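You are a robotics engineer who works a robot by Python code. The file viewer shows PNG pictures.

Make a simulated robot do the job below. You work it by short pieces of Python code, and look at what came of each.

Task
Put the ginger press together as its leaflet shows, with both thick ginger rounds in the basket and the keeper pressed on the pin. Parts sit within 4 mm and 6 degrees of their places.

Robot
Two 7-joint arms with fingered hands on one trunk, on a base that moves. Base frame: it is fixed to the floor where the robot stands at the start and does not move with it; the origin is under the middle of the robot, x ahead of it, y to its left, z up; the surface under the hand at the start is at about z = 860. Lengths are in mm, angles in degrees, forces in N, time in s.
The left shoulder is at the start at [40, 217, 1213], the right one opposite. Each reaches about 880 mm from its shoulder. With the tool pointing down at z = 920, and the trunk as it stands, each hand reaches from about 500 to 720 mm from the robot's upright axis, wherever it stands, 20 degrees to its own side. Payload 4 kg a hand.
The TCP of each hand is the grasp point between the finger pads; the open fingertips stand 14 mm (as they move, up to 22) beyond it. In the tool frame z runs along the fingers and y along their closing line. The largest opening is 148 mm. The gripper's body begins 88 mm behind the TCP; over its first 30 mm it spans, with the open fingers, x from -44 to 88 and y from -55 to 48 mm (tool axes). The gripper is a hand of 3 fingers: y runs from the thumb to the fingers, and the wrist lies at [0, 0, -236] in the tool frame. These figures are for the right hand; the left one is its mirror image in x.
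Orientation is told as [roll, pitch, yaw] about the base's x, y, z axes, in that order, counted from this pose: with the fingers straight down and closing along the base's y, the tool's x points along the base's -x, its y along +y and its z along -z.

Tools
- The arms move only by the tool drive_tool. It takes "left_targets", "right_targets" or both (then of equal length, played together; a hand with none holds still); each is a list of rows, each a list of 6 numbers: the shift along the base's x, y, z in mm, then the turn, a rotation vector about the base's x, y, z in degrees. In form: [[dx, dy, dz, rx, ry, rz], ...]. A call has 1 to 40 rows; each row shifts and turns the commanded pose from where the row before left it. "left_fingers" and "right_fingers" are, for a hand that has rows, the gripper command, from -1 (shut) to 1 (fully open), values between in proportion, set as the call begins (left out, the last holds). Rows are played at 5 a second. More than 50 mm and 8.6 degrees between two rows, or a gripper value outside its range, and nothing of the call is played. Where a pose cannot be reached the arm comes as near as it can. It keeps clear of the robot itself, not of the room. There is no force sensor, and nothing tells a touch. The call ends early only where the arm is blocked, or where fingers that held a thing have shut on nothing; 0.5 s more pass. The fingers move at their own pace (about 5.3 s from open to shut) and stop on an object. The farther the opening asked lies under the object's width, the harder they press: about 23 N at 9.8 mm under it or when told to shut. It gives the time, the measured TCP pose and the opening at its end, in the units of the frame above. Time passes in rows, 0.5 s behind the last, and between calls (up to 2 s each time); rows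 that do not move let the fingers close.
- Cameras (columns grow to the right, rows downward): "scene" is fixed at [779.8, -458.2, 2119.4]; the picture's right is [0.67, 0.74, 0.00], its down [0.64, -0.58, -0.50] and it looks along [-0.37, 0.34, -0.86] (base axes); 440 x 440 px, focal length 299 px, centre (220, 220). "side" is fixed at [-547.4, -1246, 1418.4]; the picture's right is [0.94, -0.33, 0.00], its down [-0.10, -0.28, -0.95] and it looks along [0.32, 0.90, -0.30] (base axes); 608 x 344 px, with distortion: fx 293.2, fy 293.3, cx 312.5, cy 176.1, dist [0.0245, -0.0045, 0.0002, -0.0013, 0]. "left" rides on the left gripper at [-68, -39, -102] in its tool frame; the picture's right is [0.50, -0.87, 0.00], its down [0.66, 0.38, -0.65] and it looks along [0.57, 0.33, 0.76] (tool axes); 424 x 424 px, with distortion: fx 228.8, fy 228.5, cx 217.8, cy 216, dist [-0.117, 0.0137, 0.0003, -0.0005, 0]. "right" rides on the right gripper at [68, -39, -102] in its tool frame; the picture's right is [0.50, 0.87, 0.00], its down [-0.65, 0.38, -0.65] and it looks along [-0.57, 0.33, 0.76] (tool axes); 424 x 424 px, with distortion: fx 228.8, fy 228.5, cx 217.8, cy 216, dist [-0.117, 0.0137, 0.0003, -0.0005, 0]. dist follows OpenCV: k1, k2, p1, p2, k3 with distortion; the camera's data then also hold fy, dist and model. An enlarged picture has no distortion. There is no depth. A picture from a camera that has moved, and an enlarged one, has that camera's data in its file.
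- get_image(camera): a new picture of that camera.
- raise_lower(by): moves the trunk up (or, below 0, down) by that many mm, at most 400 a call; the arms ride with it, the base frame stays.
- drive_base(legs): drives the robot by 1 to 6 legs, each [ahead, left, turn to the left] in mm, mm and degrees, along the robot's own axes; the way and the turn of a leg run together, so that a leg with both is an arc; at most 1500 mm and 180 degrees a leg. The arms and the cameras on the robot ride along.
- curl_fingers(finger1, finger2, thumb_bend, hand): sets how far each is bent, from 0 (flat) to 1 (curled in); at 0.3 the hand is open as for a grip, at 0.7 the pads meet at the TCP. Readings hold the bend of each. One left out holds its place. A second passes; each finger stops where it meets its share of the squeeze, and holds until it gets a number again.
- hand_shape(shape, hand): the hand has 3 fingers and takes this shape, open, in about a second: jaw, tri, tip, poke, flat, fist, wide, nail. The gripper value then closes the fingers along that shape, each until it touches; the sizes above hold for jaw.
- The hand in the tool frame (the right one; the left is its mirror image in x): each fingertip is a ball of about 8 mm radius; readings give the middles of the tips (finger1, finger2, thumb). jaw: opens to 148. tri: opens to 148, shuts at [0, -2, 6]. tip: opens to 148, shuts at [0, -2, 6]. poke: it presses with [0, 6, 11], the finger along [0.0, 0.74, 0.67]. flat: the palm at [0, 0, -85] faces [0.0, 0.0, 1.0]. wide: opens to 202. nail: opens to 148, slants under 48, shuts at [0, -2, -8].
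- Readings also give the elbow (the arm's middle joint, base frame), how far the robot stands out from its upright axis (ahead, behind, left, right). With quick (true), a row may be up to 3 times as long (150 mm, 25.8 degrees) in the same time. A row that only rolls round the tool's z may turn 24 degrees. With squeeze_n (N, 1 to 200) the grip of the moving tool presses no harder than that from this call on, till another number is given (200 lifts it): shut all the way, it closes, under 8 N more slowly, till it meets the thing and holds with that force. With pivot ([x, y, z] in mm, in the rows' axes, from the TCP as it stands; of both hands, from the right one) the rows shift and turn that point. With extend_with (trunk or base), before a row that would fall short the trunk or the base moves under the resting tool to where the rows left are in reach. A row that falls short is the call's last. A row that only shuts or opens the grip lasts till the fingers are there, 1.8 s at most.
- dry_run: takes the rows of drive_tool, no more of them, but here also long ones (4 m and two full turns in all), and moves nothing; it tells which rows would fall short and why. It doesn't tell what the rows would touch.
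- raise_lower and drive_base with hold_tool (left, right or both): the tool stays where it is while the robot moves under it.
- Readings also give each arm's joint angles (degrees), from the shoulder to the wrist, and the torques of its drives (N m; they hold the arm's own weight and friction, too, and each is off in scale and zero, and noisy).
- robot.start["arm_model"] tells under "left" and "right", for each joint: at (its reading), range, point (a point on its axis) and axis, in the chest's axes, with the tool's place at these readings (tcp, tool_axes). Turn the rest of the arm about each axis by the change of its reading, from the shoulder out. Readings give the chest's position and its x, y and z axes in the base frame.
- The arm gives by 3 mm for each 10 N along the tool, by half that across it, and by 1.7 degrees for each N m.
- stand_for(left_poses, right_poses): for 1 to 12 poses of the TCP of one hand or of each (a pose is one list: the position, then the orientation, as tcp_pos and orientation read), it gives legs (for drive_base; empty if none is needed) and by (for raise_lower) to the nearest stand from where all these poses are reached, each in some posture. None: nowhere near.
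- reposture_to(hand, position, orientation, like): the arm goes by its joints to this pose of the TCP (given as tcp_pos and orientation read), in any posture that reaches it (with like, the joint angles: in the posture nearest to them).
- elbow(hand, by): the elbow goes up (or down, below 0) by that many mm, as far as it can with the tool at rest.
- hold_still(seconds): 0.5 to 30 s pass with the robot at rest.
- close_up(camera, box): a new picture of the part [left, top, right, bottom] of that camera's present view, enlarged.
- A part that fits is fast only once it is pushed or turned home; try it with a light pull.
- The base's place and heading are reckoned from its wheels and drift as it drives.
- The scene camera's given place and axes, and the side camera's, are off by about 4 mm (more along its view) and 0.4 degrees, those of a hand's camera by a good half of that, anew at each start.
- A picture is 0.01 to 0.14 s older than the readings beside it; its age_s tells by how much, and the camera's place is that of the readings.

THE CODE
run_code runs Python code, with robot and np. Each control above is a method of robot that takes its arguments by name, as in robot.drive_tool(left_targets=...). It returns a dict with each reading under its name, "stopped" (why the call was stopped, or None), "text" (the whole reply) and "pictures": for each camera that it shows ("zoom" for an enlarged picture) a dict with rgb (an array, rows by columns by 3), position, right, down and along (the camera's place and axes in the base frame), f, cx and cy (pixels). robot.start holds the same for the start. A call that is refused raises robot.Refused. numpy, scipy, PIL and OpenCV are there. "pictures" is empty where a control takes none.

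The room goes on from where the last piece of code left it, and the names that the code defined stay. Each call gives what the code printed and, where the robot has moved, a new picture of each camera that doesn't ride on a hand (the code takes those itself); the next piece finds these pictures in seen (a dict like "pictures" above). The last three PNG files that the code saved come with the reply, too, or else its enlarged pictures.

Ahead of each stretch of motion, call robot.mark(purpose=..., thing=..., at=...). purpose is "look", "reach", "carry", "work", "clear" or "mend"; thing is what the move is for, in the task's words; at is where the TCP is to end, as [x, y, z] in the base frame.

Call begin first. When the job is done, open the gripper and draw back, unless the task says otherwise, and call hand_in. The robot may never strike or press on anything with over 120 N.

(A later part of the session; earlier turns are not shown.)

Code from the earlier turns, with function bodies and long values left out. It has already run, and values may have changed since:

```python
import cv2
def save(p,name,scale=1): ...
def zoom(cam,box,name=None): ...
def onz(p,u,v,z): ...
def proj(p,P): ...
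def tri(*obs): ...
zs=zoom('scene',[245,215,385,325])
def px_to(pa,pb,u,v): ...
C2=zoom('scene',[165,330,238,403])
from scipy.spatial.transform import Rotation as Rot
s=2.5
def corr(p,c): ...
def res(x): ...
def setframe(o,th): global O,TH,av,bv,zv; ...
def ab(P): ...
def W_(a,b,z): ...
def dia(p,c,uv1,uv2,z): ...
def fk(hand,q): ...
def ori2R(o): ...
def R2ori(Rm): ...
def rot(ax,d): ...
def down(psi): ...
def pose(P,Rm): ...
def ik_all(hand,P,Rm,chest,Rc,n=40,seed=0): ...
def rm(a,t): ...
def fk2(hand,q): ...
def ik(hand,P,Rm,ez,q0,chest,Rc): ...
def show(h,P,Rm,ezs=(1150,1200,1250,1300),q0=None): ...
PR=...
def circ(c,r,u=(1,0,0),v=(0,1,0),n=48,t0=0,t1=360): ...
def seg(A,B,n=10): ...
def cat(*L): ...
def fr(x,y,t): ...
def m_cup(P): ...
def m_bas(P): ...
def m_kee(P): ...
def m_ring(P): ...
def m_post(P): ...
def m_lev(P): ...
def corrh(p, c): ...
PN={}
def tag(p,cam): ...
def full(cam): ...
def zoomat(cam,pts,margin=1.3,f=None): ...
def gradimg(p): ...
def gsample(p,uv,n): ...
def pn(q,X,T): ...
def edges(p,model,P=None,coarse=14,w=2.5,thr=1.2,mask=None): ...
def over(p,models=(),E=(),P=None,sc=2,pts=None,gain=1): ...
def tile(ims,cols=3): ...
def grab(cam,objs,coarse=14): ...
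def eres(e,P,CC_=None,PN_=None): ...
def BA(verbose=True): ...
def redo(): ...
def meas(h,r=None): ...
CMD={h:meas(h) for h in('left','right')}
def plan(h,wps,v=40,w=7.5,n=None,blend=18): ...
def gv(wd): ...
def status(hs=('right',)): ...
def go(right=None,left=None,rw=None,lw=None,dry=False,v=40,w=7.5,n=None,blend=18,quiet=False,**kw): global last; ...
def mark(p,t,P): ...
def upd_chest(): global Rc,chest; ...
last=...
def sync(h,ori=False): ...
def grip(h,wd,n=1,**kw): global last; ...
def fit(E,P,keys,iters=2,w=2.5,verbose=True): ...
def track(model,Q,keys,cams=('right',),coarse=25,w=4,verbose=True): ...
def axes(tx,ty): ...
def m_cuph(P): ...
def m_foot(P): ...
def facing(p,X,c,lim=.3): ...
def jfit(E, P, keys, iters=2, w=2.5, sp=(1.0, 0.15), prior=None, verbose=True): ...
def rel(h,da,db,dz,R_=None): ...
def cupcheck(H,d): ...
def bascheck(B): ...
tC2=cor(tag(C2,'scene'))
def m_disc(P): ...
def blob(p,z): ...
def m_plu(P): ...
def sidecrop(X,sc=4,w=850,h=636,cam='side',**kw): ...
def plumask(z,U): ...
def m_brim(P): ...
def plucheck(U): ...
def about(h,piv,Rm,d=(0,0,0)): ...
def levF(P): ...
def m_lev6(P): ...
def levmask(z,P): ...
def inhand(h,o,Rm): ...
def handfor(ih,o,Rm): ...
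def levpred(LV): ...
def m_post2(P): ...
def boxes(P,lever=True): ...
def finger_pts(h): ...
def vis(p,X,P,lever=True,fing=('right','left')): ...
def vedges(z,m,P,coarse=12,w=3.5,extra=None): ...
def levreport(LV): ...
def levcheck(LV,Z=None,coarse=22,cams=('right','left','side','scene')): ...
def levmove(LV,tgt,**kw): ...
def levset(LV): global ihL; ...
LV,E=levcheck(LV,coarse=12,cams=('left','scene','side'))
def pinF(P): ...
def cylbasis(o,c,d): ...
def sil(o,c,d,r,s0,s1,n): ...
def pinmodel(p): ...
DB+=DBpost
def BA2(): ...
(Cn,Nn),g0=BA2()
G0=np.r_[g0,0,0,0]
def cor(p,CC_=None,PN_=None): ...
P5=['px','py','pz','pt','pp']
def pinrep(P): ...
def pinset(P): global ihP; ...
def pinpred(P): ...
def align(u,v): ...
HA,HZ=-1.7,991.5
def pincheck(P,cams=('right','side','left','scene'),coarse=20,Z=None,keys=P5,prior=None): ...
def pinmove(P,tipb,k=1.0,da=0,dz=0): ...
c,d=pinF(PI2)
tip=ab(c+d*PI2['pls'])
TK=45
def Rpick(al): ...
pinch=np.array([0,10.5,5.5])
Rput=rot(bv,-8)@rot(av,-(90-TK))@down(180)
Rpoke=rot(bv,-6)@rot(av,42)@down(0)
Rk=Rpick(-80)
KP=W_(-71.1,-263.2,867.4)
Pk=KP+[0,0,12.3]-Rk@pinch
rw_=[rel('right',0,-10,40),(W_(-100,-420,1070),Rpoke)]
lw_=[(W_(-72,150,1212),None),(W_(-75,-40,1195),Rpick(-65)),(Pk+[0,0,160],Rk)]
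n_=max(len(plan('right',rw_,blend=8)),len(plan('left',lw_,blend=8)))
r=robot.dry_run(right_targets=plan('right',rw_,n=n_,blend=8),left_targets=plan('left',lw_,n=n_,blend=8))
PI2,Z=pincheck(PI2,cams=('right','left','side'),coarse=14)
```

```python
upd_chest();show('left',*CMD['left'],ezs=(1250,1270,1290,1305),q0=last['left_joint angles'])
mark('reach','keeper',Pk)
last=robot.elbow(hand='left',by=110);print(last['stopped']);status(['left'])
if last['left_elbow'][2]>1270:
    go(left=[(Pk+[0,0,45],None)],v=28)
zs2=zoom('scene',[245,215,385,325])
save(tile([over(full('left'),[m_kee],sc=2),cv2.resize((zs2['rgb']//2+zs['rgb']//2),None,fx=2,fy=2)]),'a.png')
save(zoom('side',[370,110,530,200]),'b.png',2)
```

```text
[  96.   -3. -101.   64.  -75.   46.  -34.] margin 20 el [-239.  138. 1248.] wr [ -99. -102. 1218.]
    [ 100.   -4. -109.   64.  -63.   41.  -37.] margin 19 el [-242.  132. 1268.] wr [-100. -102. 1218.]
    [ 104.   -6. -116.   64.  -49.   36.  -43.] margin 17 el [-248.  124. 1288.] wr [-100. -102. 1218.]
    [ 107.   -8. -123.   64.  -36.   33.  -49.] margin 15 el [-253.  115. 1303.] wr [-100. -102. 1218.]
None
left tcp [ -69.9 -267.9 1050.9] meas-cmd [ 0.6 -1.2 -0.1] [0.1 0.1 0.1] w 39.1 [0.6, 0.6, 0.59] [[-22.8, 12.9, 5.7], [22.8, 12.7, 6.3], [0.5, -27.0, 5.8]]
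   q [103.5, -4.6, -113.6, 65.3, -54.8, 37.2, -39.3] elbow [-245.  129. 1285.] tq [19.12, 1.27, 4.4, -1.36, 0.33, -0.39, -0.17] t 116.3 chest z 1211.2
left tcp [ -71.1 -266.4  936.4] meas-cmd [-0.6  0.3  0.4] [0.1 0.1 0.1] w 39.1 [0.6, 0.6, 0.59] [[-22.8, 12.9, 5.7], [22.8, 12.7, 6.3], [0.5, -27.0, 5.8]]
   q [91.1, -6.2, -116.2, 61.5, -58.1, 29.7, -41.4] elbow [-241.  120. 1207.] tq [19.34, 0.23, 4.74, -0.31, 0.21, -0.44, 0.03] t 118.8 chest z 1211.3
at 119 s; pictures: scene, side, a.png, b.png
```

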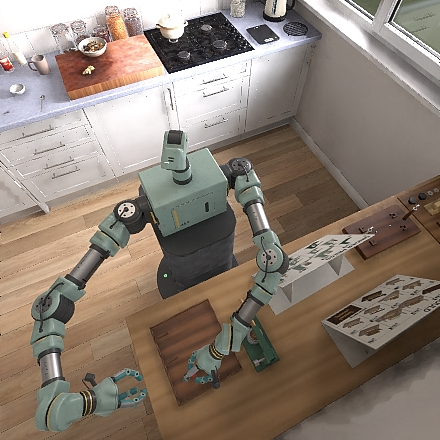

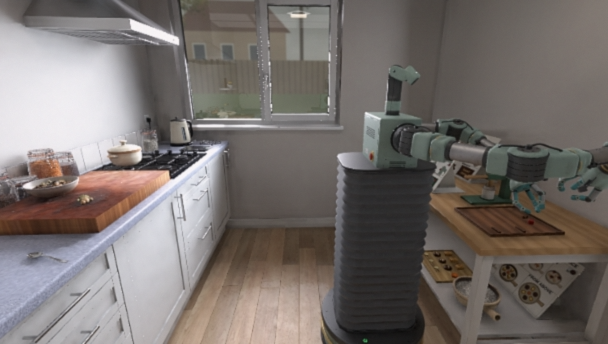

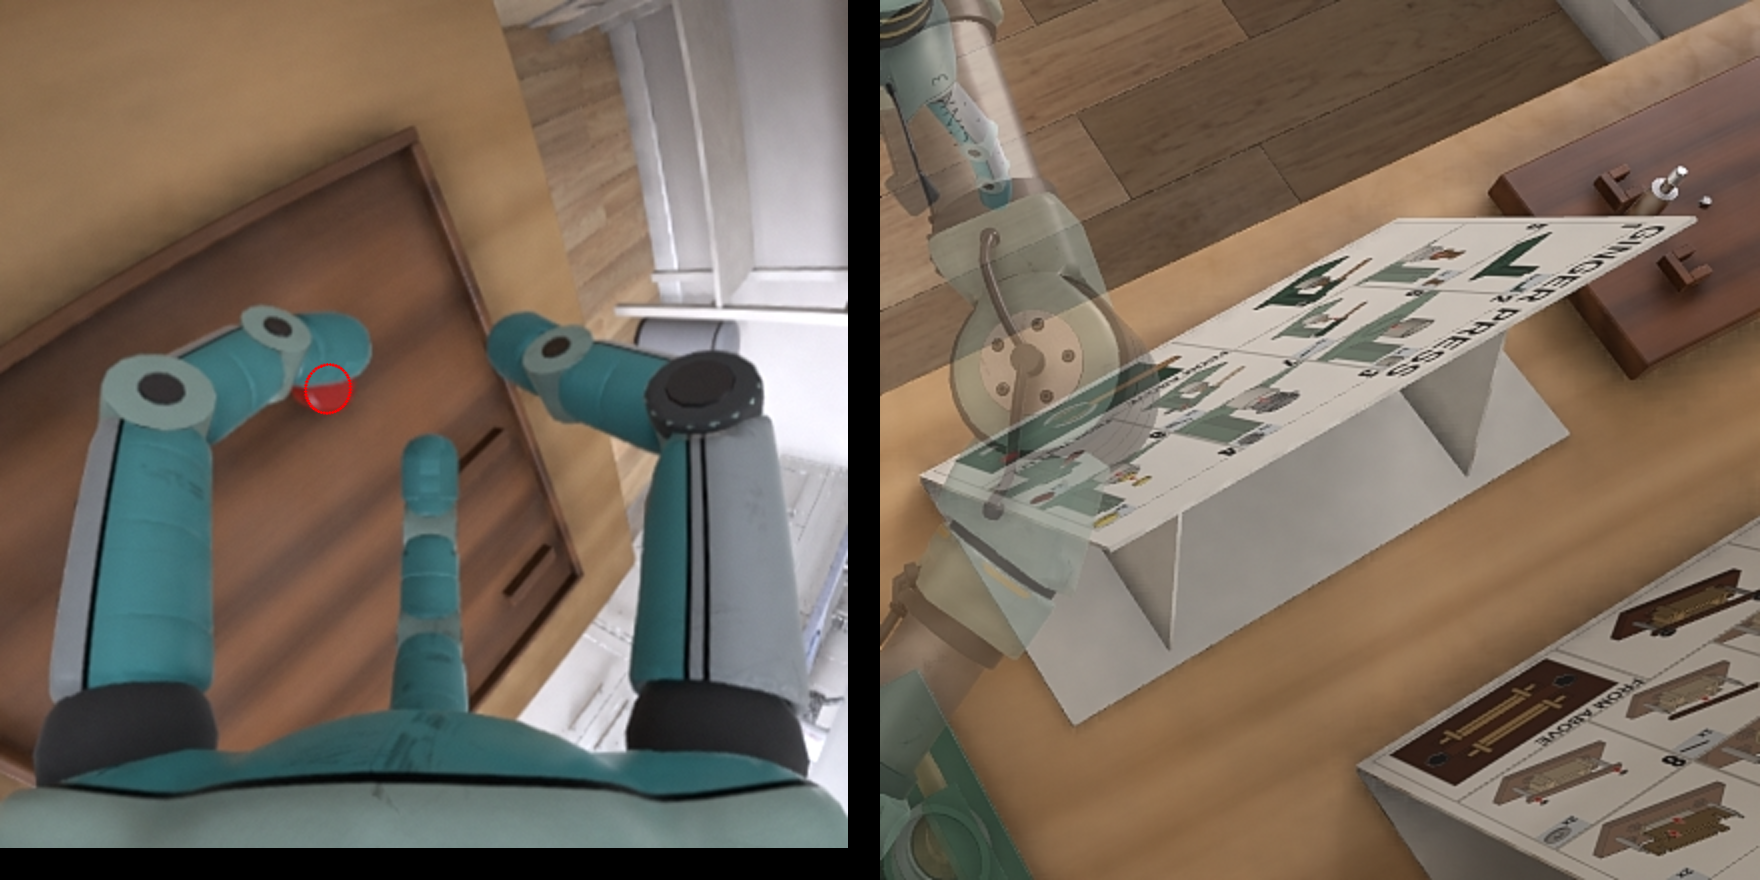

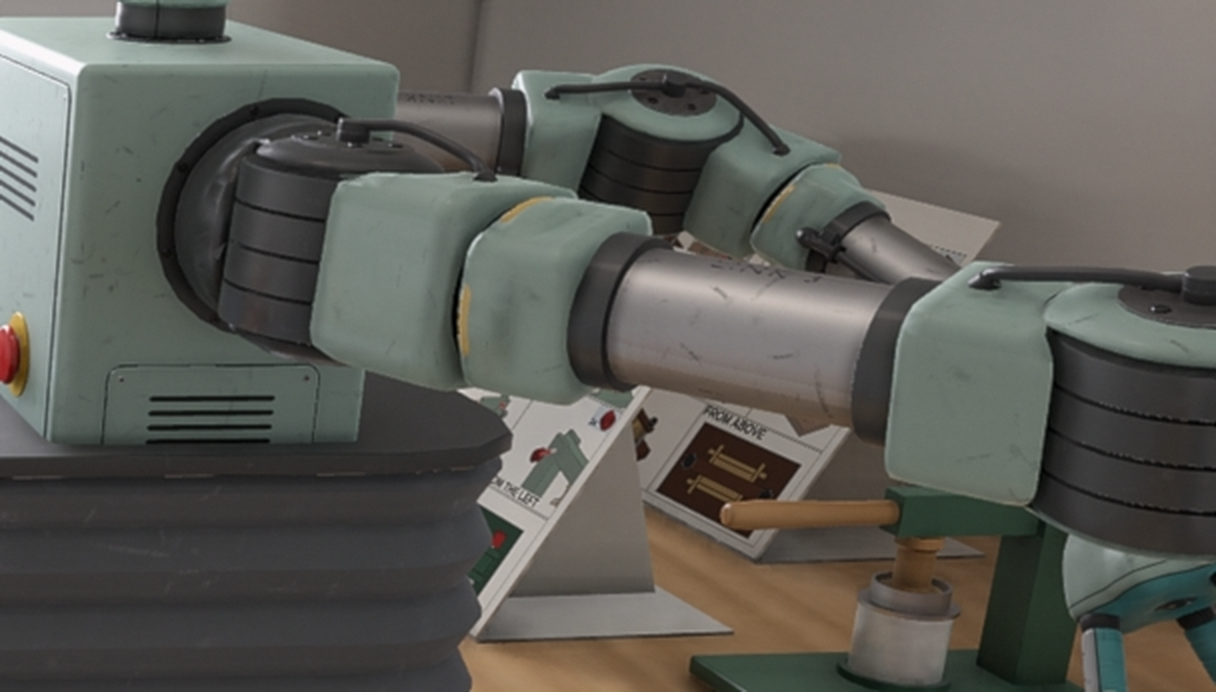

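```python
def keeF(P):
    # open end's centre and the axis toward the closed end
    n=np.array(P['kn'],float);u=np.cross(n,av);u/=np.linalg.norm(u);v=np.cross(u,n)
    n=n+np.tan(np.radians(P['k1']))*u+np.tan(np.radians(P['k2']))*v
    return np.array([P['kx'],P['ky'],P['kz']]),n/np.linalg.norm(n)
def keemodel(p):
    o=cor(p)['position']
    def m(P):
        c,d=keeF(P);e,f,D=cylbasis(o,c,d);top=(o-c)@d>8
        return cat(sil(o,c,d,P['kr'],0,P['kh']-1.5,12),circ(c,P['kr'],e,f,28,*((-70,75) if top else (0,360))),
            circ(c+d*P['kh'],P['krt'],e,f,28,*((0,360) if top else (-50,54))))
    return m
KE=dict(PI2,kx=KP[0],ky=KP[1],kz=867.4,k1=0,k2=0,kn=[0,0,1],kr=10.3,kh=17,krt=8.8)
go(left=[(Pk+[0,0,14],None)],v=14)
zk=zoomat('left',[KP+[0,0,9]]);zks=zoomat('side',[KP+[0,0,9]]);zkc=zoomat('scene',[KP])
Es=[edges(DB[21]['p'],keemodel(DB[21]['p']),KE,coarse=6,w=4,thr=.6),edges(zks,keemodel(zks),KE,coarse=2),edges(tag(C2,'scene'),keemodel(tag(C2,'scene')),KE,coarse=0)]
KE,E=fit(Es,KE,['kx','ky','kz','kr','kh','krt']);print(ab(keeF(KE)[0]))
K1,E=fit([vedges(zk,keemodel(zk),KE,35,5)],KE,['kx','ky','kz'])
P_,R_=meas('left');print('pinch point (12.3 up) in tool',(R_.T@(keeF(K1)[0]+[0,0,12.3]-g0-P_)).round(1),'seen-true',ab(keeF(K1)[0])-ab(keeF(KE)[0]))
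tips=P_+g0+np.array(last['left_fingertips'])@R_.T
save(tile([over(zk,[keemodel(zk)],P=K1,gain=1.5,sc=1.5),sidecrop(KP+[0,0,15],w=636,gain=1.4,sc=5,pts=tips,models=[keemodel(zks)],P=KE),sidecrop(KP,w=636,cam='scene',gain=1.2,sc=5,pts=tips)]),'a.png')
```

```text
left tcp [ -70.8 -267.   906.4] meas-cmd [-0.3 -0.3  1.4] [ 0.1  0.1 -0. ] w 39.1 [0.6, 0.6, 0.59] [[-22.8, 12.9, 5.7], [22.8, 12.7, 6.3], [0.5, -27.0, 5.8]]
   q [86.9, -6.8, -115.9, 58.3, -58.7, 29.4, -44.3] elbow [-245.  116. 1178.] tq [18.57, -0.47, 4.86, -0.35, 0.13, -0.42, -0.12] t 120.2 chest z 1211.3
{'kx': 680.49, 'ky': -491.97, 'kz': 867.84, 'kr': 9.95, 'kh': 17.02, 'krt': 7.99} [(77, 0.12), (74, 0.22), (69, 0.35)]
[ -71.4 -263.8  867.8]
{'kx': 680.4, 'ky': -491.6, 'kz': 867.77} [(39, 0.32)]
pinch point (12.3 up) in tool [-0.6 20.7 16.1] seen-true [-0.2  0.3  0. ]
at 120 s; pictures: scene, side, a.png
```

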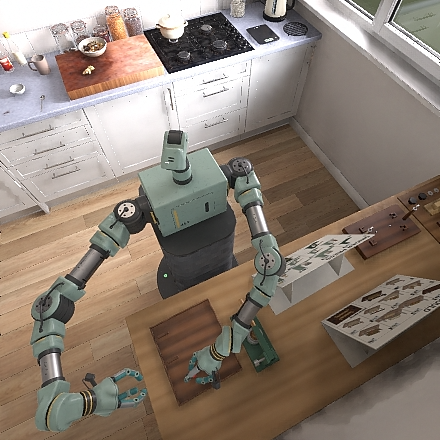

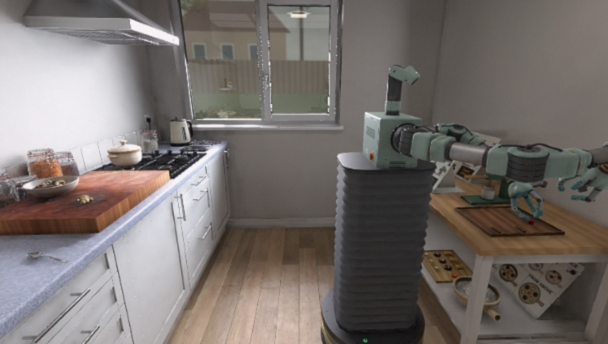

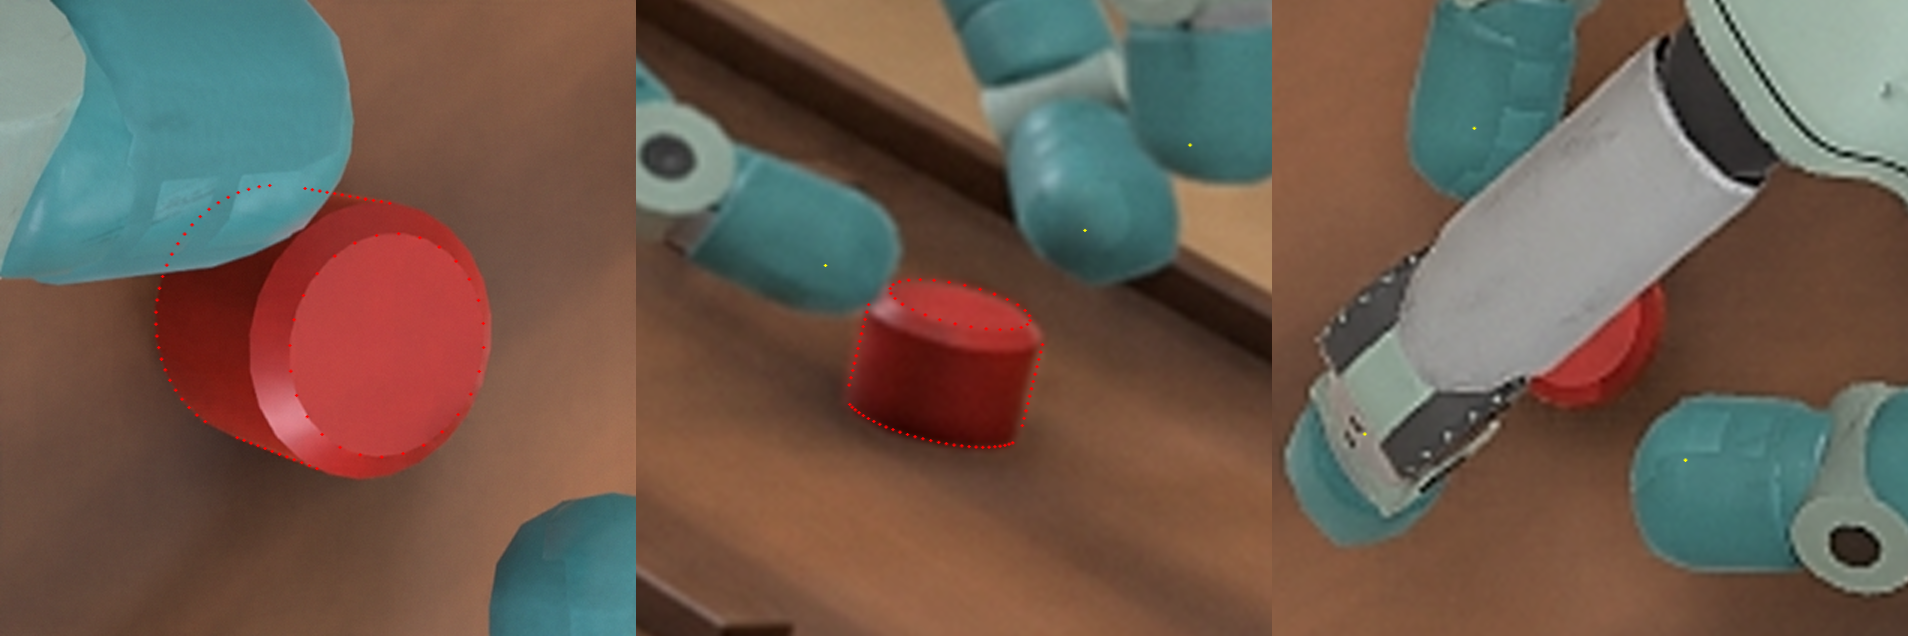

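```python
KP=keeF(KE)[0]
K5=['kx','ky','kz','k1','k2']
def keerep(P):
    c,d=keeF(P);P_,R_=meas('left');print('open end',ab(c),'closed end',ab(c+d*17),'axis',np.array([d@av,d@bv,d[2]]).round(3),'in hand',(R_.T@(c-g0-P_)).round(1),(R_.T@d).round(3))
def keelook(K,keys=K5,cams=('left','side')):
    c,d=keeF(K);Z=[zoomat(k,[c+9*d]) for k in cams]
    K,E=fit([vedges(z,keemodel(z),K,35,6) for z in Z],K,keys,iters=3);keerep(K)
    save(tile([over(Z[0],[keemodel(Z[0])],P=K,gain=1.5,sc=1.5),sidecrop(c+[0,0,15],w=700,gain=1.4,sc=4),sidecrop(c,w=636,cam='scene',gain=1.2,sc=4)])[:,:1990],'a.png');return K
go(left=[rel('left',.3,0,-15.4)],v=7)
K1=keelook(K1,['kx','ky','kz'])
c=R_.T@(keeF(K1)[0]+[0,0,11.5]-g0-meas('left')[0]);print(c.round(1))
if np.linalg.norm(c-[0,10.3,5.7])<2.2:
    grip('left',12,squeeze_n=14)
    K1=keelook(K1)
```

```text
left tcp [ -70.5 -267.6  889.8] meas-cmd [-0.3 -0.9  0.2] [ 0.1  0.1 -0. ] w 39.1 [0.6, 0.6, 0.59] [[-22.8, 12.9, 5.7], [22.8, 12.7, 6.3], [0.5, -27.0, 5.8]]
   q [84.9, -7.3, -115.8, 56.8, -59.0, 29.0, -45.5] elbow [-245.  116. 1166.] tq [18.8, -0.43, 4.48, 0.02, 0.19, -0.38, -0.06] t 121.5 chest z 1211.3
{'kx': 681.05, 'ky': -491.34, 'kz': 867.47} [(60, 0.25), (53, 0.13)]
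open end [ -71.  -263.1  867.5] closed end [ -71.  -263.1  884.5] axis [0. 0. 1.] in hand [-1.1 18.5 12.6] [ 0.002 -0.706 -0.708]
[-1.1 10.4  4.4]
left tcp [ -70.5 -267.3  889.7] meas-cmd [-0.3 -0.6  0.1] [0.1 0.1 0.1] w 20.8 [0.67, 0.67, 0.66] [[-15.1, 3.6, 4.1], [14.7, 3.4, 4.8], [0.2, -7.7, 0.5]]
   q [84.9, -7.2, -115.8, 56.8, -59.0, 29.0, -45.5] elbow [-243.  112. 1169.] tq [18.62, -0.87, 4.61, -0.12, 0.23, -0.29, -0.05] t 123.2 chest z 1211.3
{'kx': 679.84, 'ky': -493.73, 'kz': 867.08, 'k1': -1.61, 'k2': 0.66} [(20, 0.32), (23, 1.01)]
open end [ -71.5 -265.7  867.1] closed end [ -71.3 -266.2  884.1] axis [ 0.011 -0.028  1.   ] in hand [-0.1 16.7 14.8] [-0.005 -0.727 -0.687]
at 123 s; pictures: scene, side, a.png
```

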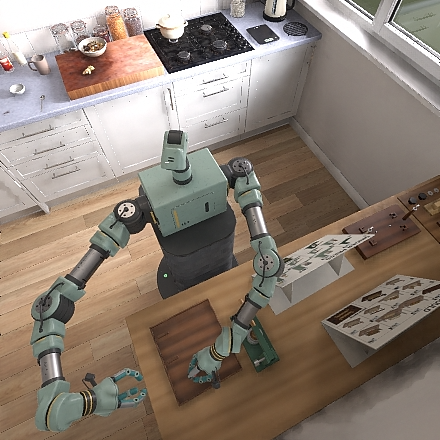

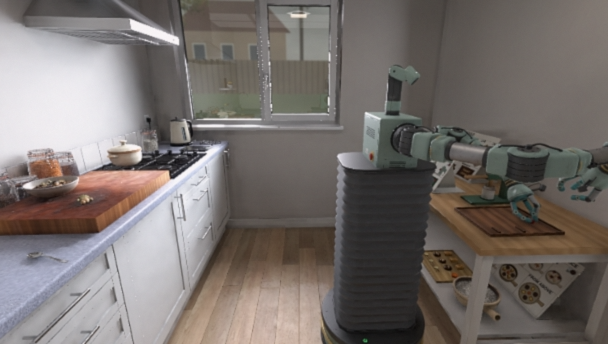

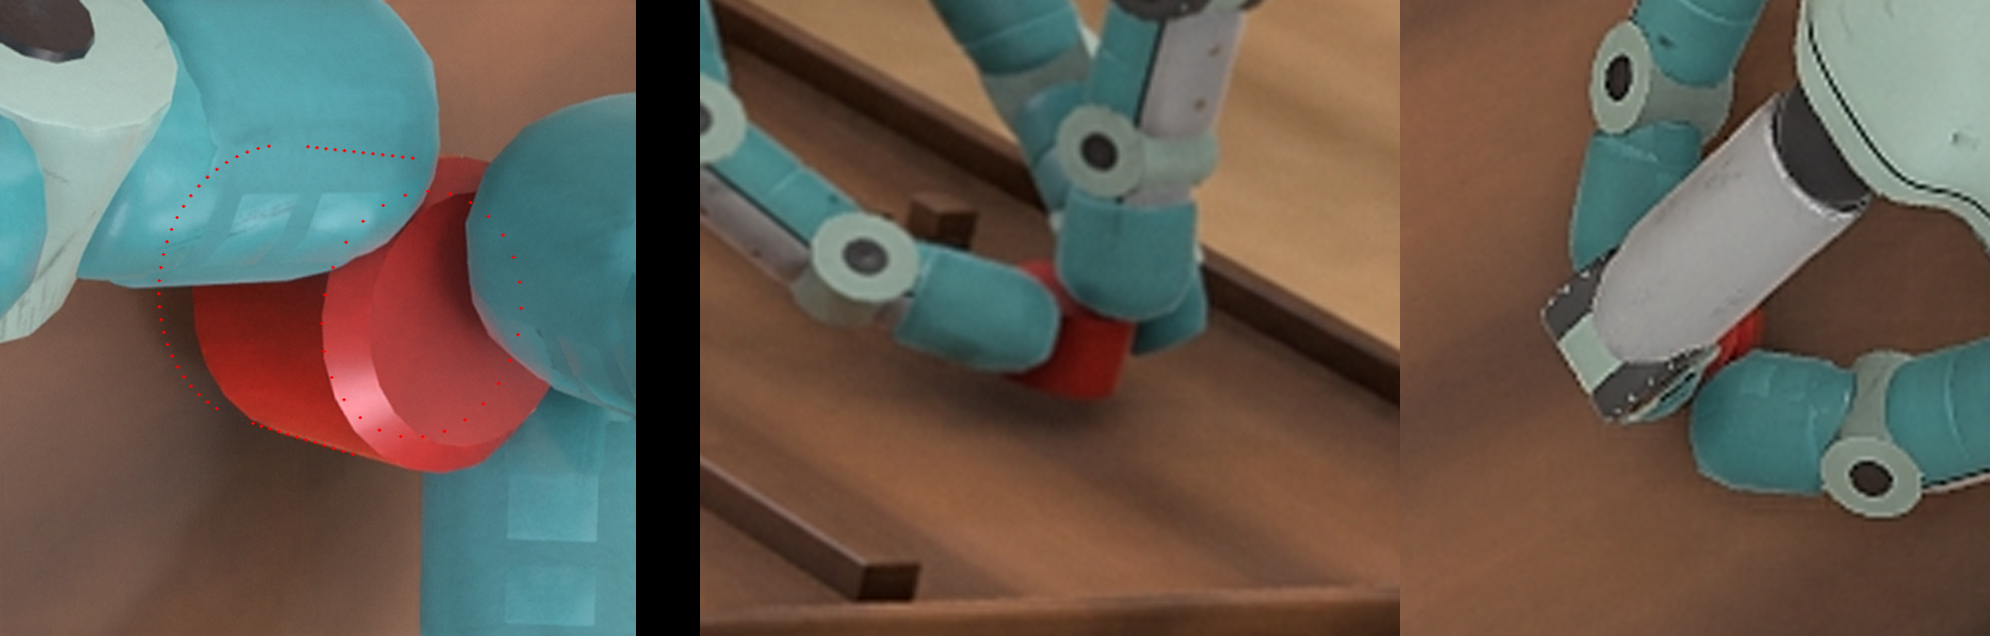

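```python
def redmask(z,X):
    uv=np.clip(proj(cor(z),X).astype(int),0,np.array(z['rgb'].shape[1::-1])-1);im=cv2.GaussianBlur(z['rgb'],(3,3),0).astype(float)
    red=((im[...,0]>1.9*im[...,1])&(im[...,0]>1.9*im[...,2])).astype(np.uint8)
    return cv2.dilate(red,np.ones((13,13)))[uv[:,1],uv[:,0]]>0
def teal(z):
    im=cv2.GaussianBlur(z['rgb'],(5,5),0).astype(float);return (im[...,2]>1.2*im[...,0])&(im[...,2]>.9*im[...,1])
def kedges(z,K,coarse,w):
    m=keemodel(z);X=m(K)[0];hand=z['cam'] in('left','right')
    e=edges(z,m,K,coarse=coarse if hand else min(coarse,2),w=w if hand else 2.5,thr=.8,mask=redmask(z,X))
    t=cv2.dilate(teal(z).astype(np.uint8),np.ones((9,9) if hand else (3,3)));uv=np.clip(e['uv'].astype(int),0,np.array(z['rgb'].shape[1::-1])-1);k=t[uv[:,1],uv[:,0]]==0
    return dict(e,idx=e['idx'][k],uv=e['uv'][k],n=e['n'][k])
def keefit(K,Z,ws=(14,9,5,3,2.5),extra=()):
    for w in ws:
        E=[kedges(z,K,0,w) for z in Z]
        K,_=fit(E,K,K5,iters=0,verbose=w==ws[-1])
    return K,E
P_,R_=meas('left');c=P_+g0+R_@np.array([-.3,13,11.8])
K2=dict(K1,kx=c[0],ky=c[1],kz=c[2],k1=0,k2=0)
Z=[zoomat(k,[c+[0,0,9]]) for k in('left','side')]
K2,E=keefit(K2,Z);keerep(K2)
save(tile([over(Z[0],[keemodel(Z[0])],E[:1],P=K2,gain=1.5,sc=2),sidecrop(c+[0,0,10],gain=1.4,sc=7,h=848,pts=keemodel(Z[1])(K2)[0])]),'a.png')
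```

```text
{'kx': 680.94, 'ky': -493.35, 'kz': 873.73, 'k1': -2.59, 'k2': 1.19} [(38, 0.24), (41, 0.53)]
open end [ -70.6 -265.   873.7] closed end [ -70.2 -265.8  890.7] axis [ 0.021 -0.045  0.999] in hand [-1.1 12.4  9.7] [-0.011 -0.739 -0.674]
at 123 s; pictures: a.png
```

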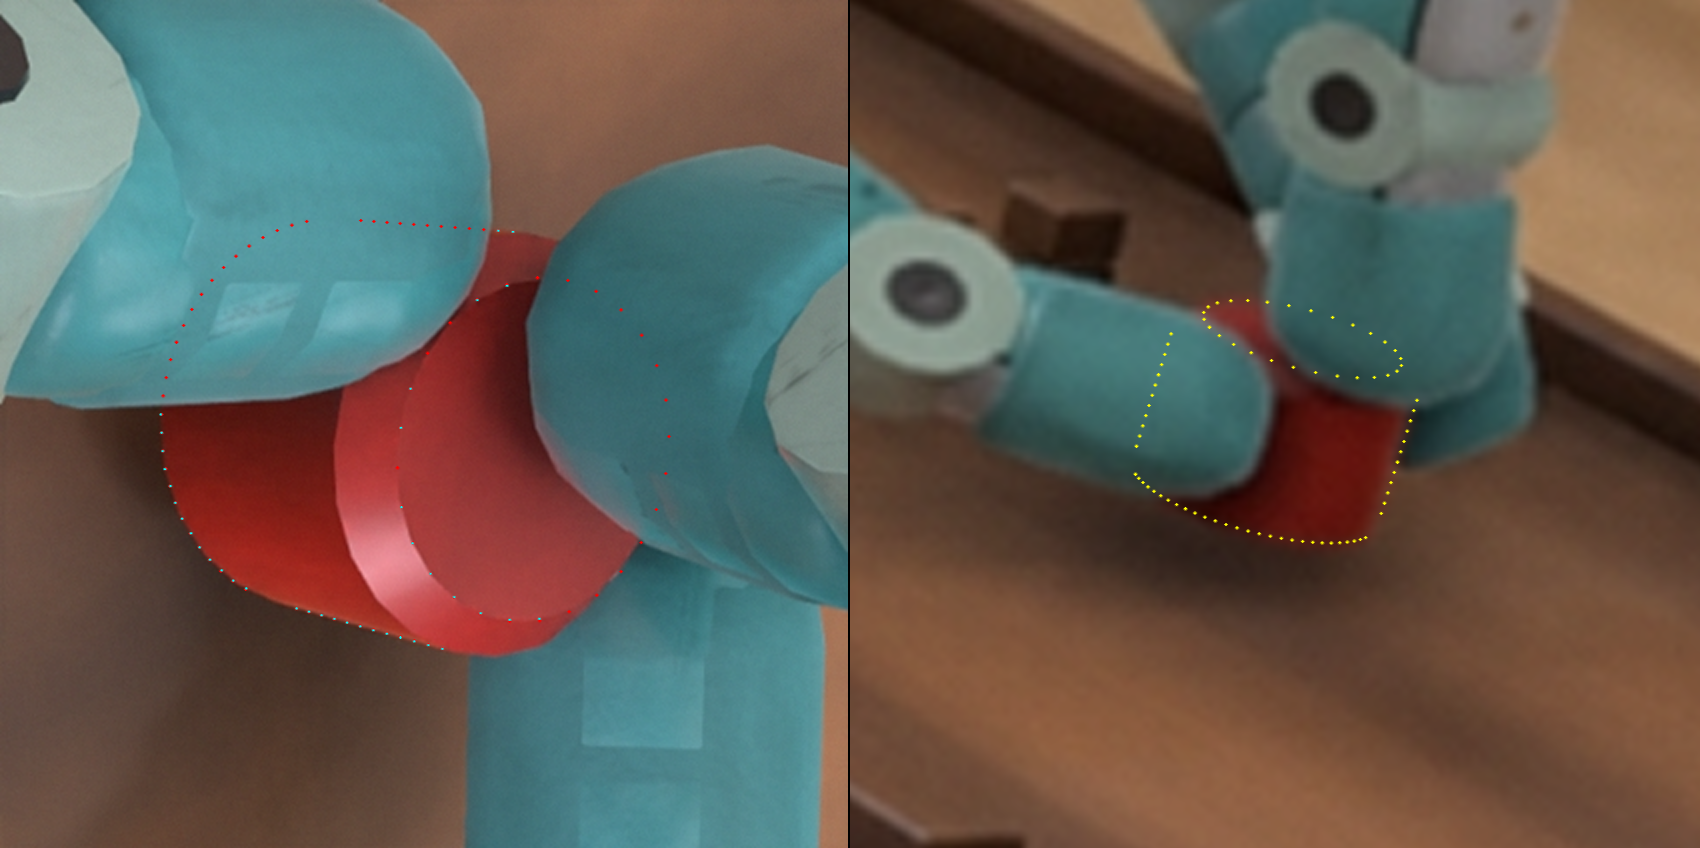

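```python
def keeset(K):
    global ihK
    c,d=keeF(K);P_,R_=meas('left');ihK=(R_.T@(c-PN.get(full('left')['pid'],G0)[:3]-P_),R_.T@d)
def keepred(K):
    P_,R_=meas('left');c=P_+g0+R_@ihK[0];return dict(K,kx=c[0],ky=c[1],kz=c[2],k1=0,k2=0,kn=R_@ihK[1])
keeset(K2)
Rput=rot(bv,-6)@rot(av,-42)@down(180);Rput=align(Rput@ihK[1],bv)@Rput
Pput=W_(HA,52,991.2)-g0-Rput@ihK[0]
Rk=CMD['left'][1]
lw_=[rel('left',0,0,50),rel('left',0,15,170,Rk@rot([0,0,1],-30)),(W_(-45,-90,1115),Rk@rot([0,0,1],-100)),(Pput+[0,0,95],Rput)]
print(np.degrees(Rot.from_matrix(Rput.T@lw_[2][1]).magnitude()))
go(left=lw_,dry=True,v=32,w=8.2,blend=10)
mark('carry','keeper',Pput)
go(left=lw_,v=32,w=8.2,blend=10)
K3=keepred(K2);Z=[zoomat(k,[keeF(K3)[0]+9*bv]) for k in('left','scene')]
K3,E=keefit(K3,Z[:1]);keerep(K3)
save(tile([over(Z[0],[keemodel(Z[0])],E[:1],P=K3,gain=1.3,sc=1.5),over(full('left'),[m_post2],sc=1.5)]),'a.png')
```

```text
68.27381143701726
25 rows every row is in reach
left fingertips at the last pose, as now bent (base frame): [[823.0, -194.0, 1085.0], [852.0, -202.0, 1088.0], [841.0, -187.0, 1081.0]]
left tcp [  -0.1   67.5 1088.8] meas-cmd [-0.6  0.   3.2] [-0.1 -0.1 -0.1] w 20.8 [0.67, 0.67, 0.66] [[-14.6, 5.2, 4.5], [15.6, 5.0, 3.5], [-0.2, -8.9, 0.9]]
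   q [111.3, 25.9, -127.9, 62.6, -35.2, 67.5, 77.2] elbow [-278.  325. 1318.] tq [18.67, -2.21, 4.32, -1.91, 0.46, 0.2, -0.12] t 129.0 chest z 1212.4
{'kx': 830.72, 'ky': -208.9, 'kz': 1089.32, 'k1': -1.01, 'k2': 0.93} [(39, 0.17)]
open end [  -3.7   49.4 1089.3] closed end [  -3.4   66.4 1089.6] axis [0.018 1.    0.017] in hand [-2.5 14.3 11.4] [ 0.007 -0.728 -0.685]
at 129 s; pictures: scene, side, a.png
```

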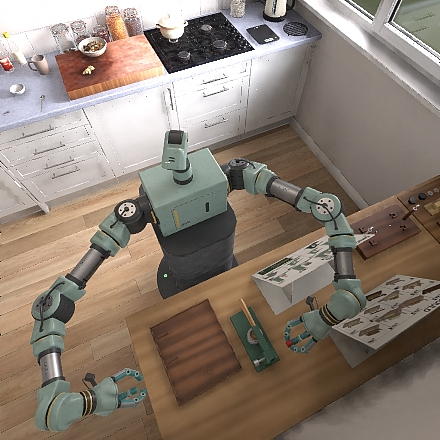

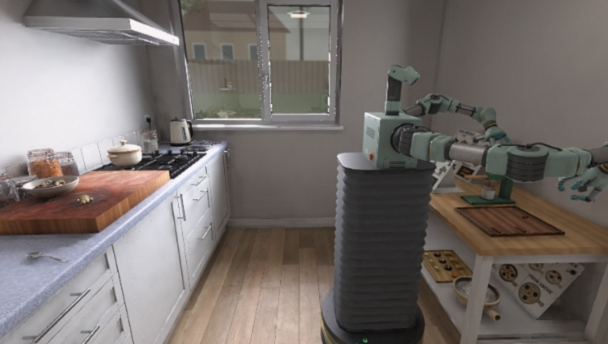

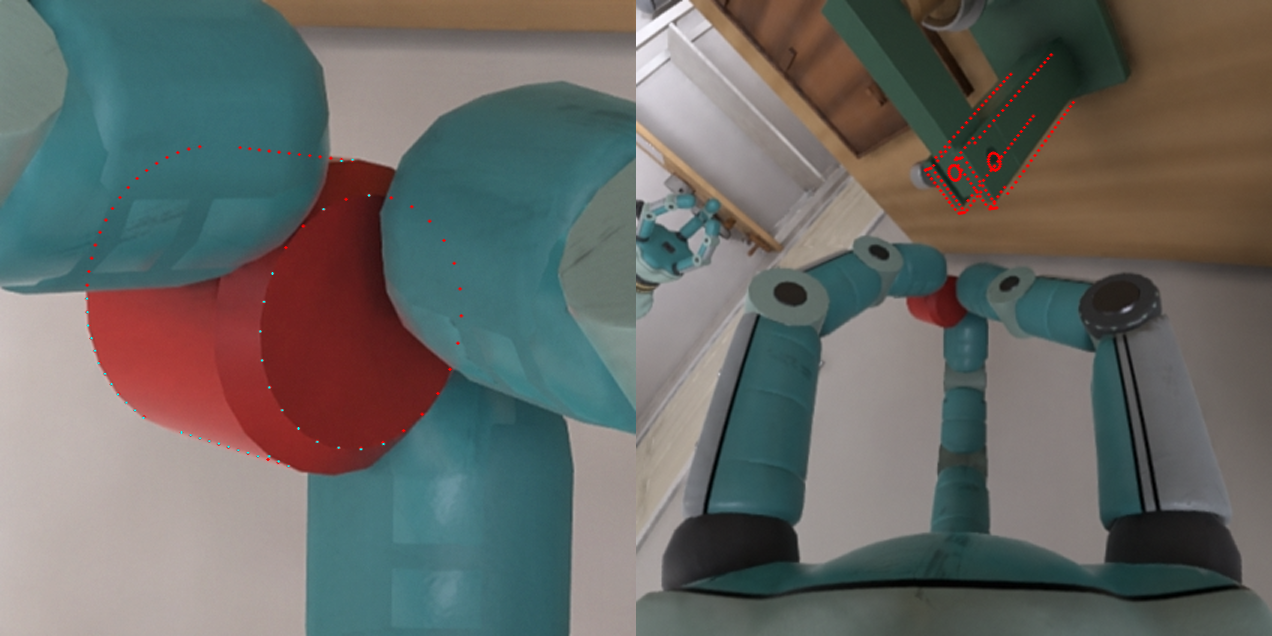

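```python
pk=np.array([0,6,11.])
Ppoke=W_(-1.3,-76,990)-g0-Rpoke@pk
mark('reach','pin',Ppoke)
last=robot.hand_shape(shape='poke',hand='right');status()
go([(Ppoke-70*bv+[0,0,8],None),(Ppoke,None)],[(Pput,None)],v=34,blend=14)
fR=full('right');fL=full('left')
save(tile([over(fR,sc=2,gain=1.2),over(fL,sc=2,gain=1.2)]),'a.png')
save(tile([sidecrop(W_(0,0,991),cam='scene',sc=2,w=850,h=636,gain=1.2),sidecrop(W_(0,0,991),sc=3,w=1000,gain=1.3)],1),'b.png')
```

```text
right tcp [-102.9 -422.4 1072.3] meas-cmd [-2.9 -2.4  2.3] [ 0.  -0.2 -0. ] w 0.0 [0.78, 0.78, 0.94] [[15.6, 8.7, -29.0], [-15.1, 7.1, -30.4], [0.5, 4.5, 5.6]]
   q [87.2, 61.3, -76.7, 62.6, -90.7, 111.7, 55.7] elbow [-404. -549. 1207.] tq [14.07, 1.48, 4.18, 1.63, 0.58, 0.15, 0.18] t 130.6 chest z 1212.4
right tcp [ -1.9 -88.3 997.7] meas-cmd [-1.  -0.3  3.2] [ 0.  -0.2 -0. ] w 0.0 [0.78, 0.78, 0.9] [[15.8, 8.8, -32.9], [-15.9, 9.7, -31.6], [-0.1, 0.7, 6.0]]
   q [78.5, 26.7, -72.8, 64.8, -95.0, 80.4, 95.4] elbow [-270. -383. 1152.] tq [19.66, 0.73, 3.76, 1.75, 0.38, -0.16, 0.21] t 134.6 chest z 1212.9
left tcp [  0.3  68.1 991.6] meas-cmd [-0.2  0.6  1. ] [ 0.1 -0.  -0.1] w 20.6 [0.67, 0.67, 0.66] [[-14.8, 3.9, 3.4], [14.5, 3.8, 4.4], [-0.1, -8.6, 1.6]]
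   q [101.5, 26.3, -126.5, 63.1, -34.9, 59.0, 75.0] elbow [-268.  330. 1262.] tq [20.03, -1.6, 4.57, -1.35, 0.53, 0.07, 0.01] t 134.6 chest z 1212.9
at 135 s; pictures: scene, side, a.png, b.png
```

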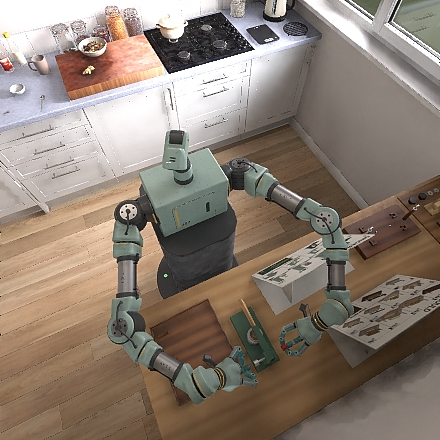

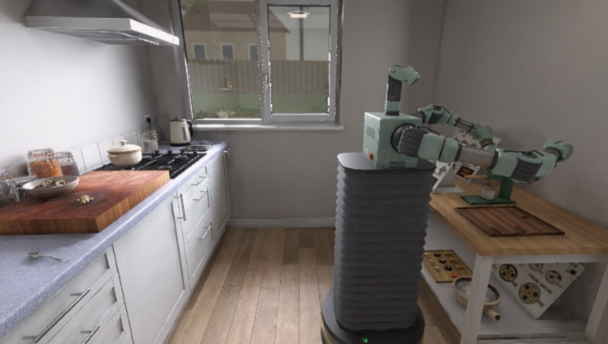

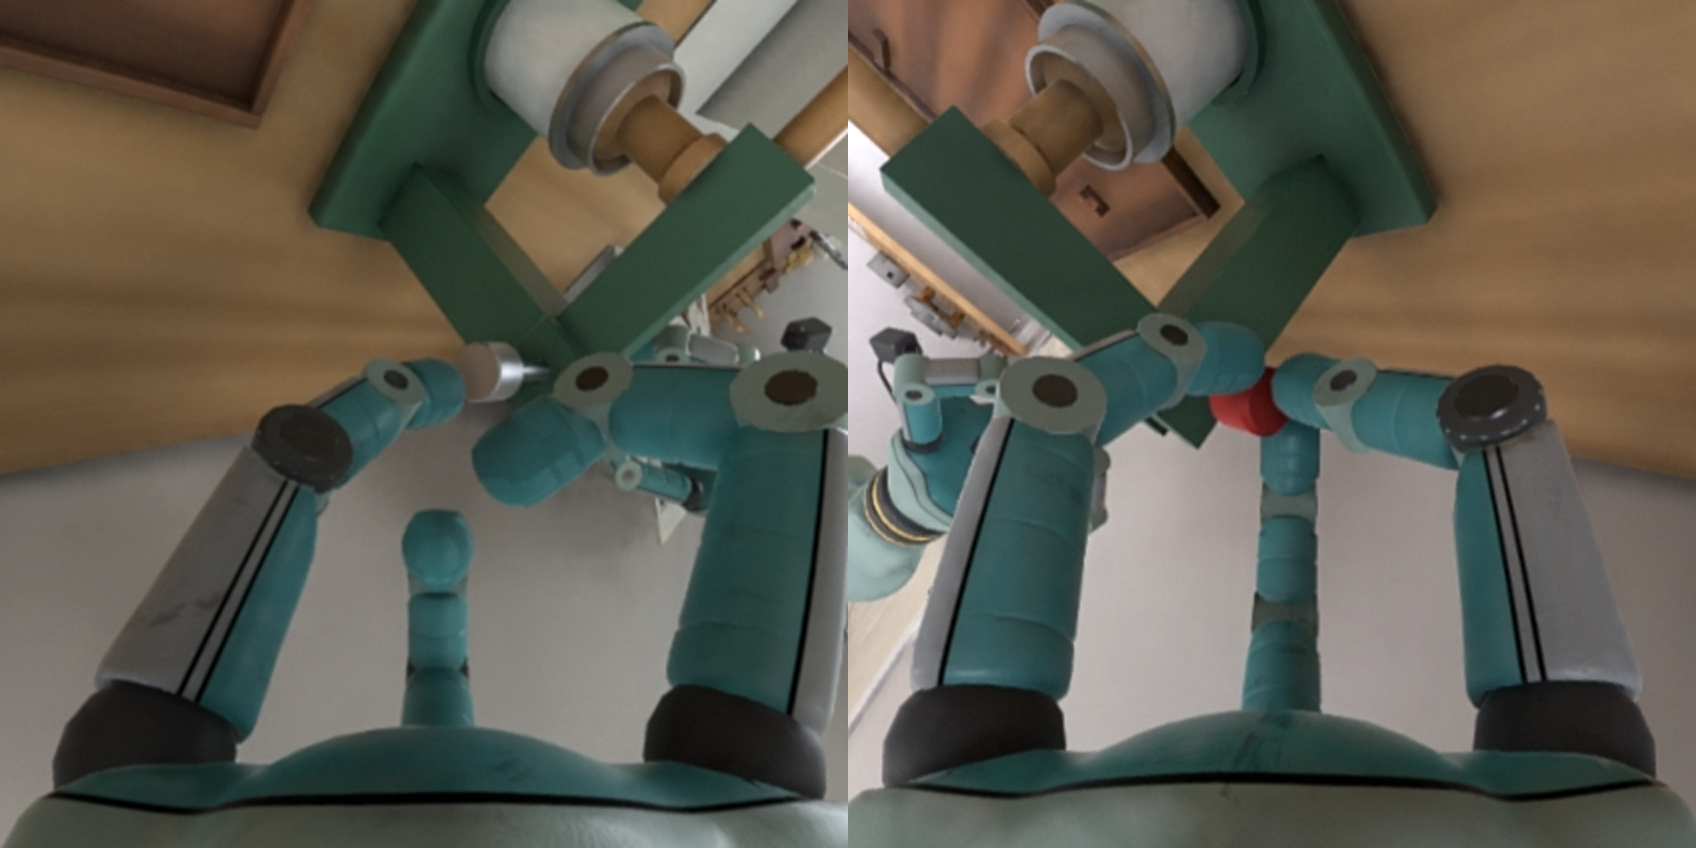

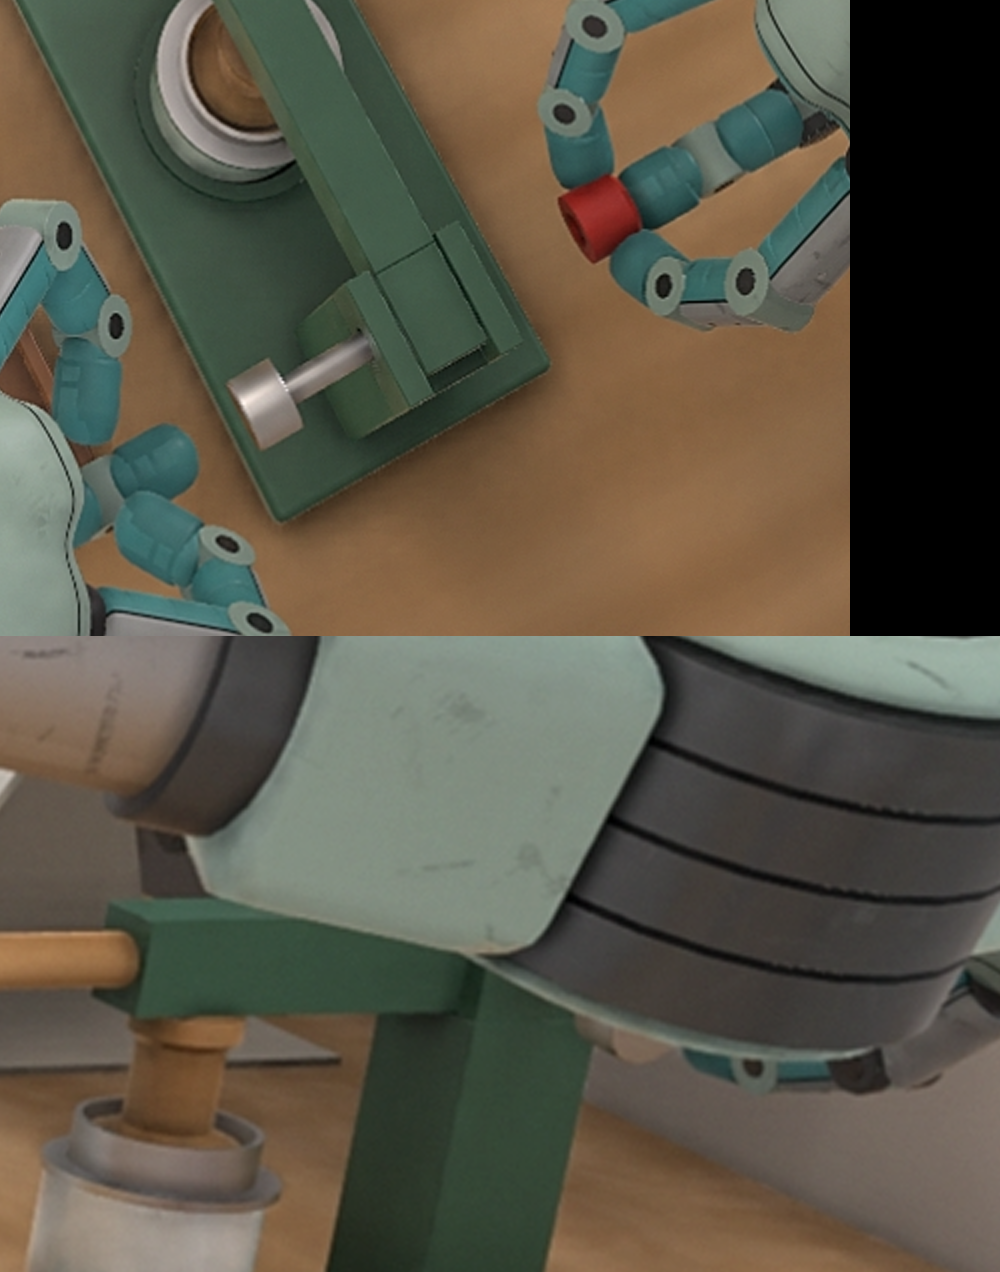

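```python
def locate(h,P=None):
    P=P or LV
    z=zoomat(h,np.vstack([m_post2(PR)[0],m_lev6(LV)[0]]),1.05)
    E=[vedges(z,m_post2,P,8),vedges(z,m_lev6,P,8)]
    _,E=jfit(E,P,[],iters=3,sp=(1.5,.15))
    return z,E
def truepose(h):
    P_,R_=meas(h);z=full(h);n=PN.get(z['pid'],G0);Rn=Rot.from_rotvec(n[3:],degrees=True).as_matrix()
    return z['position']+n[:3]+Rn@(P_-z['position']),Rn@R_
def thumb():
    P_,R_=truepose('right');return ab(P_+R_@np.array(last['right_fingertips'][2]))
def pinlook(P):
    c,d=pinF(P);Z=[zoomat(k,np.vstack([c-d*16,c+d*55]),1.3) for k in('scene','right')]
    E=[edges(z,pinmodel(z),P,coarse=8,w=3,mask=vis(z,pinmodel(z)(P)[0],P)) for z in Z]
    P,E=fit(E,P,P5);c,d=pinF(P);print('pin shoulder',ab(c),'tip',ab(c+d*P['pls']));return P,Z
locate('right');t=thumb();print(t)
mark('work','pin',CMD['right'][0]+43*bv)
go([rel('right',-1.6-t[0],-70-t[1],991-t[2]),rel('right',-1.6-t[0],-55-t[1],991.5-t[2])],v=6,blend=0)
locate('right');t=thumb();print(t)
c=W_(-1.5,t[1]+8+13.8,990.8);PI3,Z=pinlook(dict(PI2,px=c[0],py=c[1],pz=c[2],pp=1))
if ab(pinF(PI3)[0])[1]>-36.5:
    go([rel('right',-1.6-t[0],-18.4-ab(pinF(PI3)[0])[1],0)],v=5)
    locate('right');t=thumb();print(t)
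    c=W_(-1.5,-18.6,991);PI3,Z=pinlook(dict(PI3,px=c[0],py=c[1],pz=c[2],pp=0))
save(tile([over(Z[1],sc=2,gain=1.3),sidecrop(W_(0,10,991),cam='scene',sc=3.5,w=1100,h=848,gain=1.2,pts=m_post(PR)[0][:56])]),'a.png')
```

```text
{} [('right', 43, 0.25), ('right', 58, 0.25)] [('right', [-0.2, 2.32, 0.33, 0.04, 0.03, 0.08])]
[ -2.3 -81.4 994.1]
right tcp [ -1.  -61.2 994.5] meas-cmd [-0.8  0.4  2.6] [-0.1 -0.2  0.1] w 0.0 [0.78, 0.78, 0.9] [[15.8, 8.8, -32.9], [-15.9, 9.7, -31.6], [-0.1, 0.7, 6.0]]
   q [78.3, 23.8, -73.1, 64.3, -95.9, 78.7, 98.1] elbow [-265. -365. 1152.] tq [19.14, 0.12, 3.85, 1.98, 0.49, -0.12, 0.16] t 136.6 chest z 1212.9
{} [('right', 44, 0.24), ('right', 55, 0.25)] [('right', [-0.44, 2.27, -0.18, 0.03, 0.04, 0.07])]
[ -1.7 -54.5 990.3]
{'px': 809.51, 'py': -290.92, 'pz': 990.42, 'pt': 74.08, 'pp': 1.15} [(24, 0.14), (14, 0.8)]
pin shoulder [ -1.8 -35.3 990.4] tip [ -1.7  17.2 991.5]
right tcp [ -2.1 -45.7 995.4] meas-cmd [-2.  -1.   3.5] [-0.1 -0.2 -0. ] w 0.0 [0.78, 0.78, 0.9] [[15.8, 8.8, -32.9], [-15.9, 9.7, -31.6], [-0.1, 0.7, 6.0]]
   q [78.4, 22.1, -73.3, 64.1, -96.6, 77.9, 99.9] elbow [-261. -354. 1153.] tq [19.71, -0.82, 4.14, 2.8, 0.62, -0.27, 0.2] t 138.2 chest z 1212.9
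{} [('right', 44, 0.37), ('right', 53, 0.13)] [('right', [-1.04, 1.99, -0.45, 0.03, 0.08, 0.06])]
[ -3.3 -39.5 990.9]
{'px': 814.1, 'py': -276.13, 'pz': 991.38, 'pt': 74.52, 'pp': 1.02} [(23, 0.15), (13, 0.49)]
pin shoulder [ -1.4 -19.8 991.4] tip [ -1.7  32.7 992.3]
at 138 s; pictures: scene, side
```

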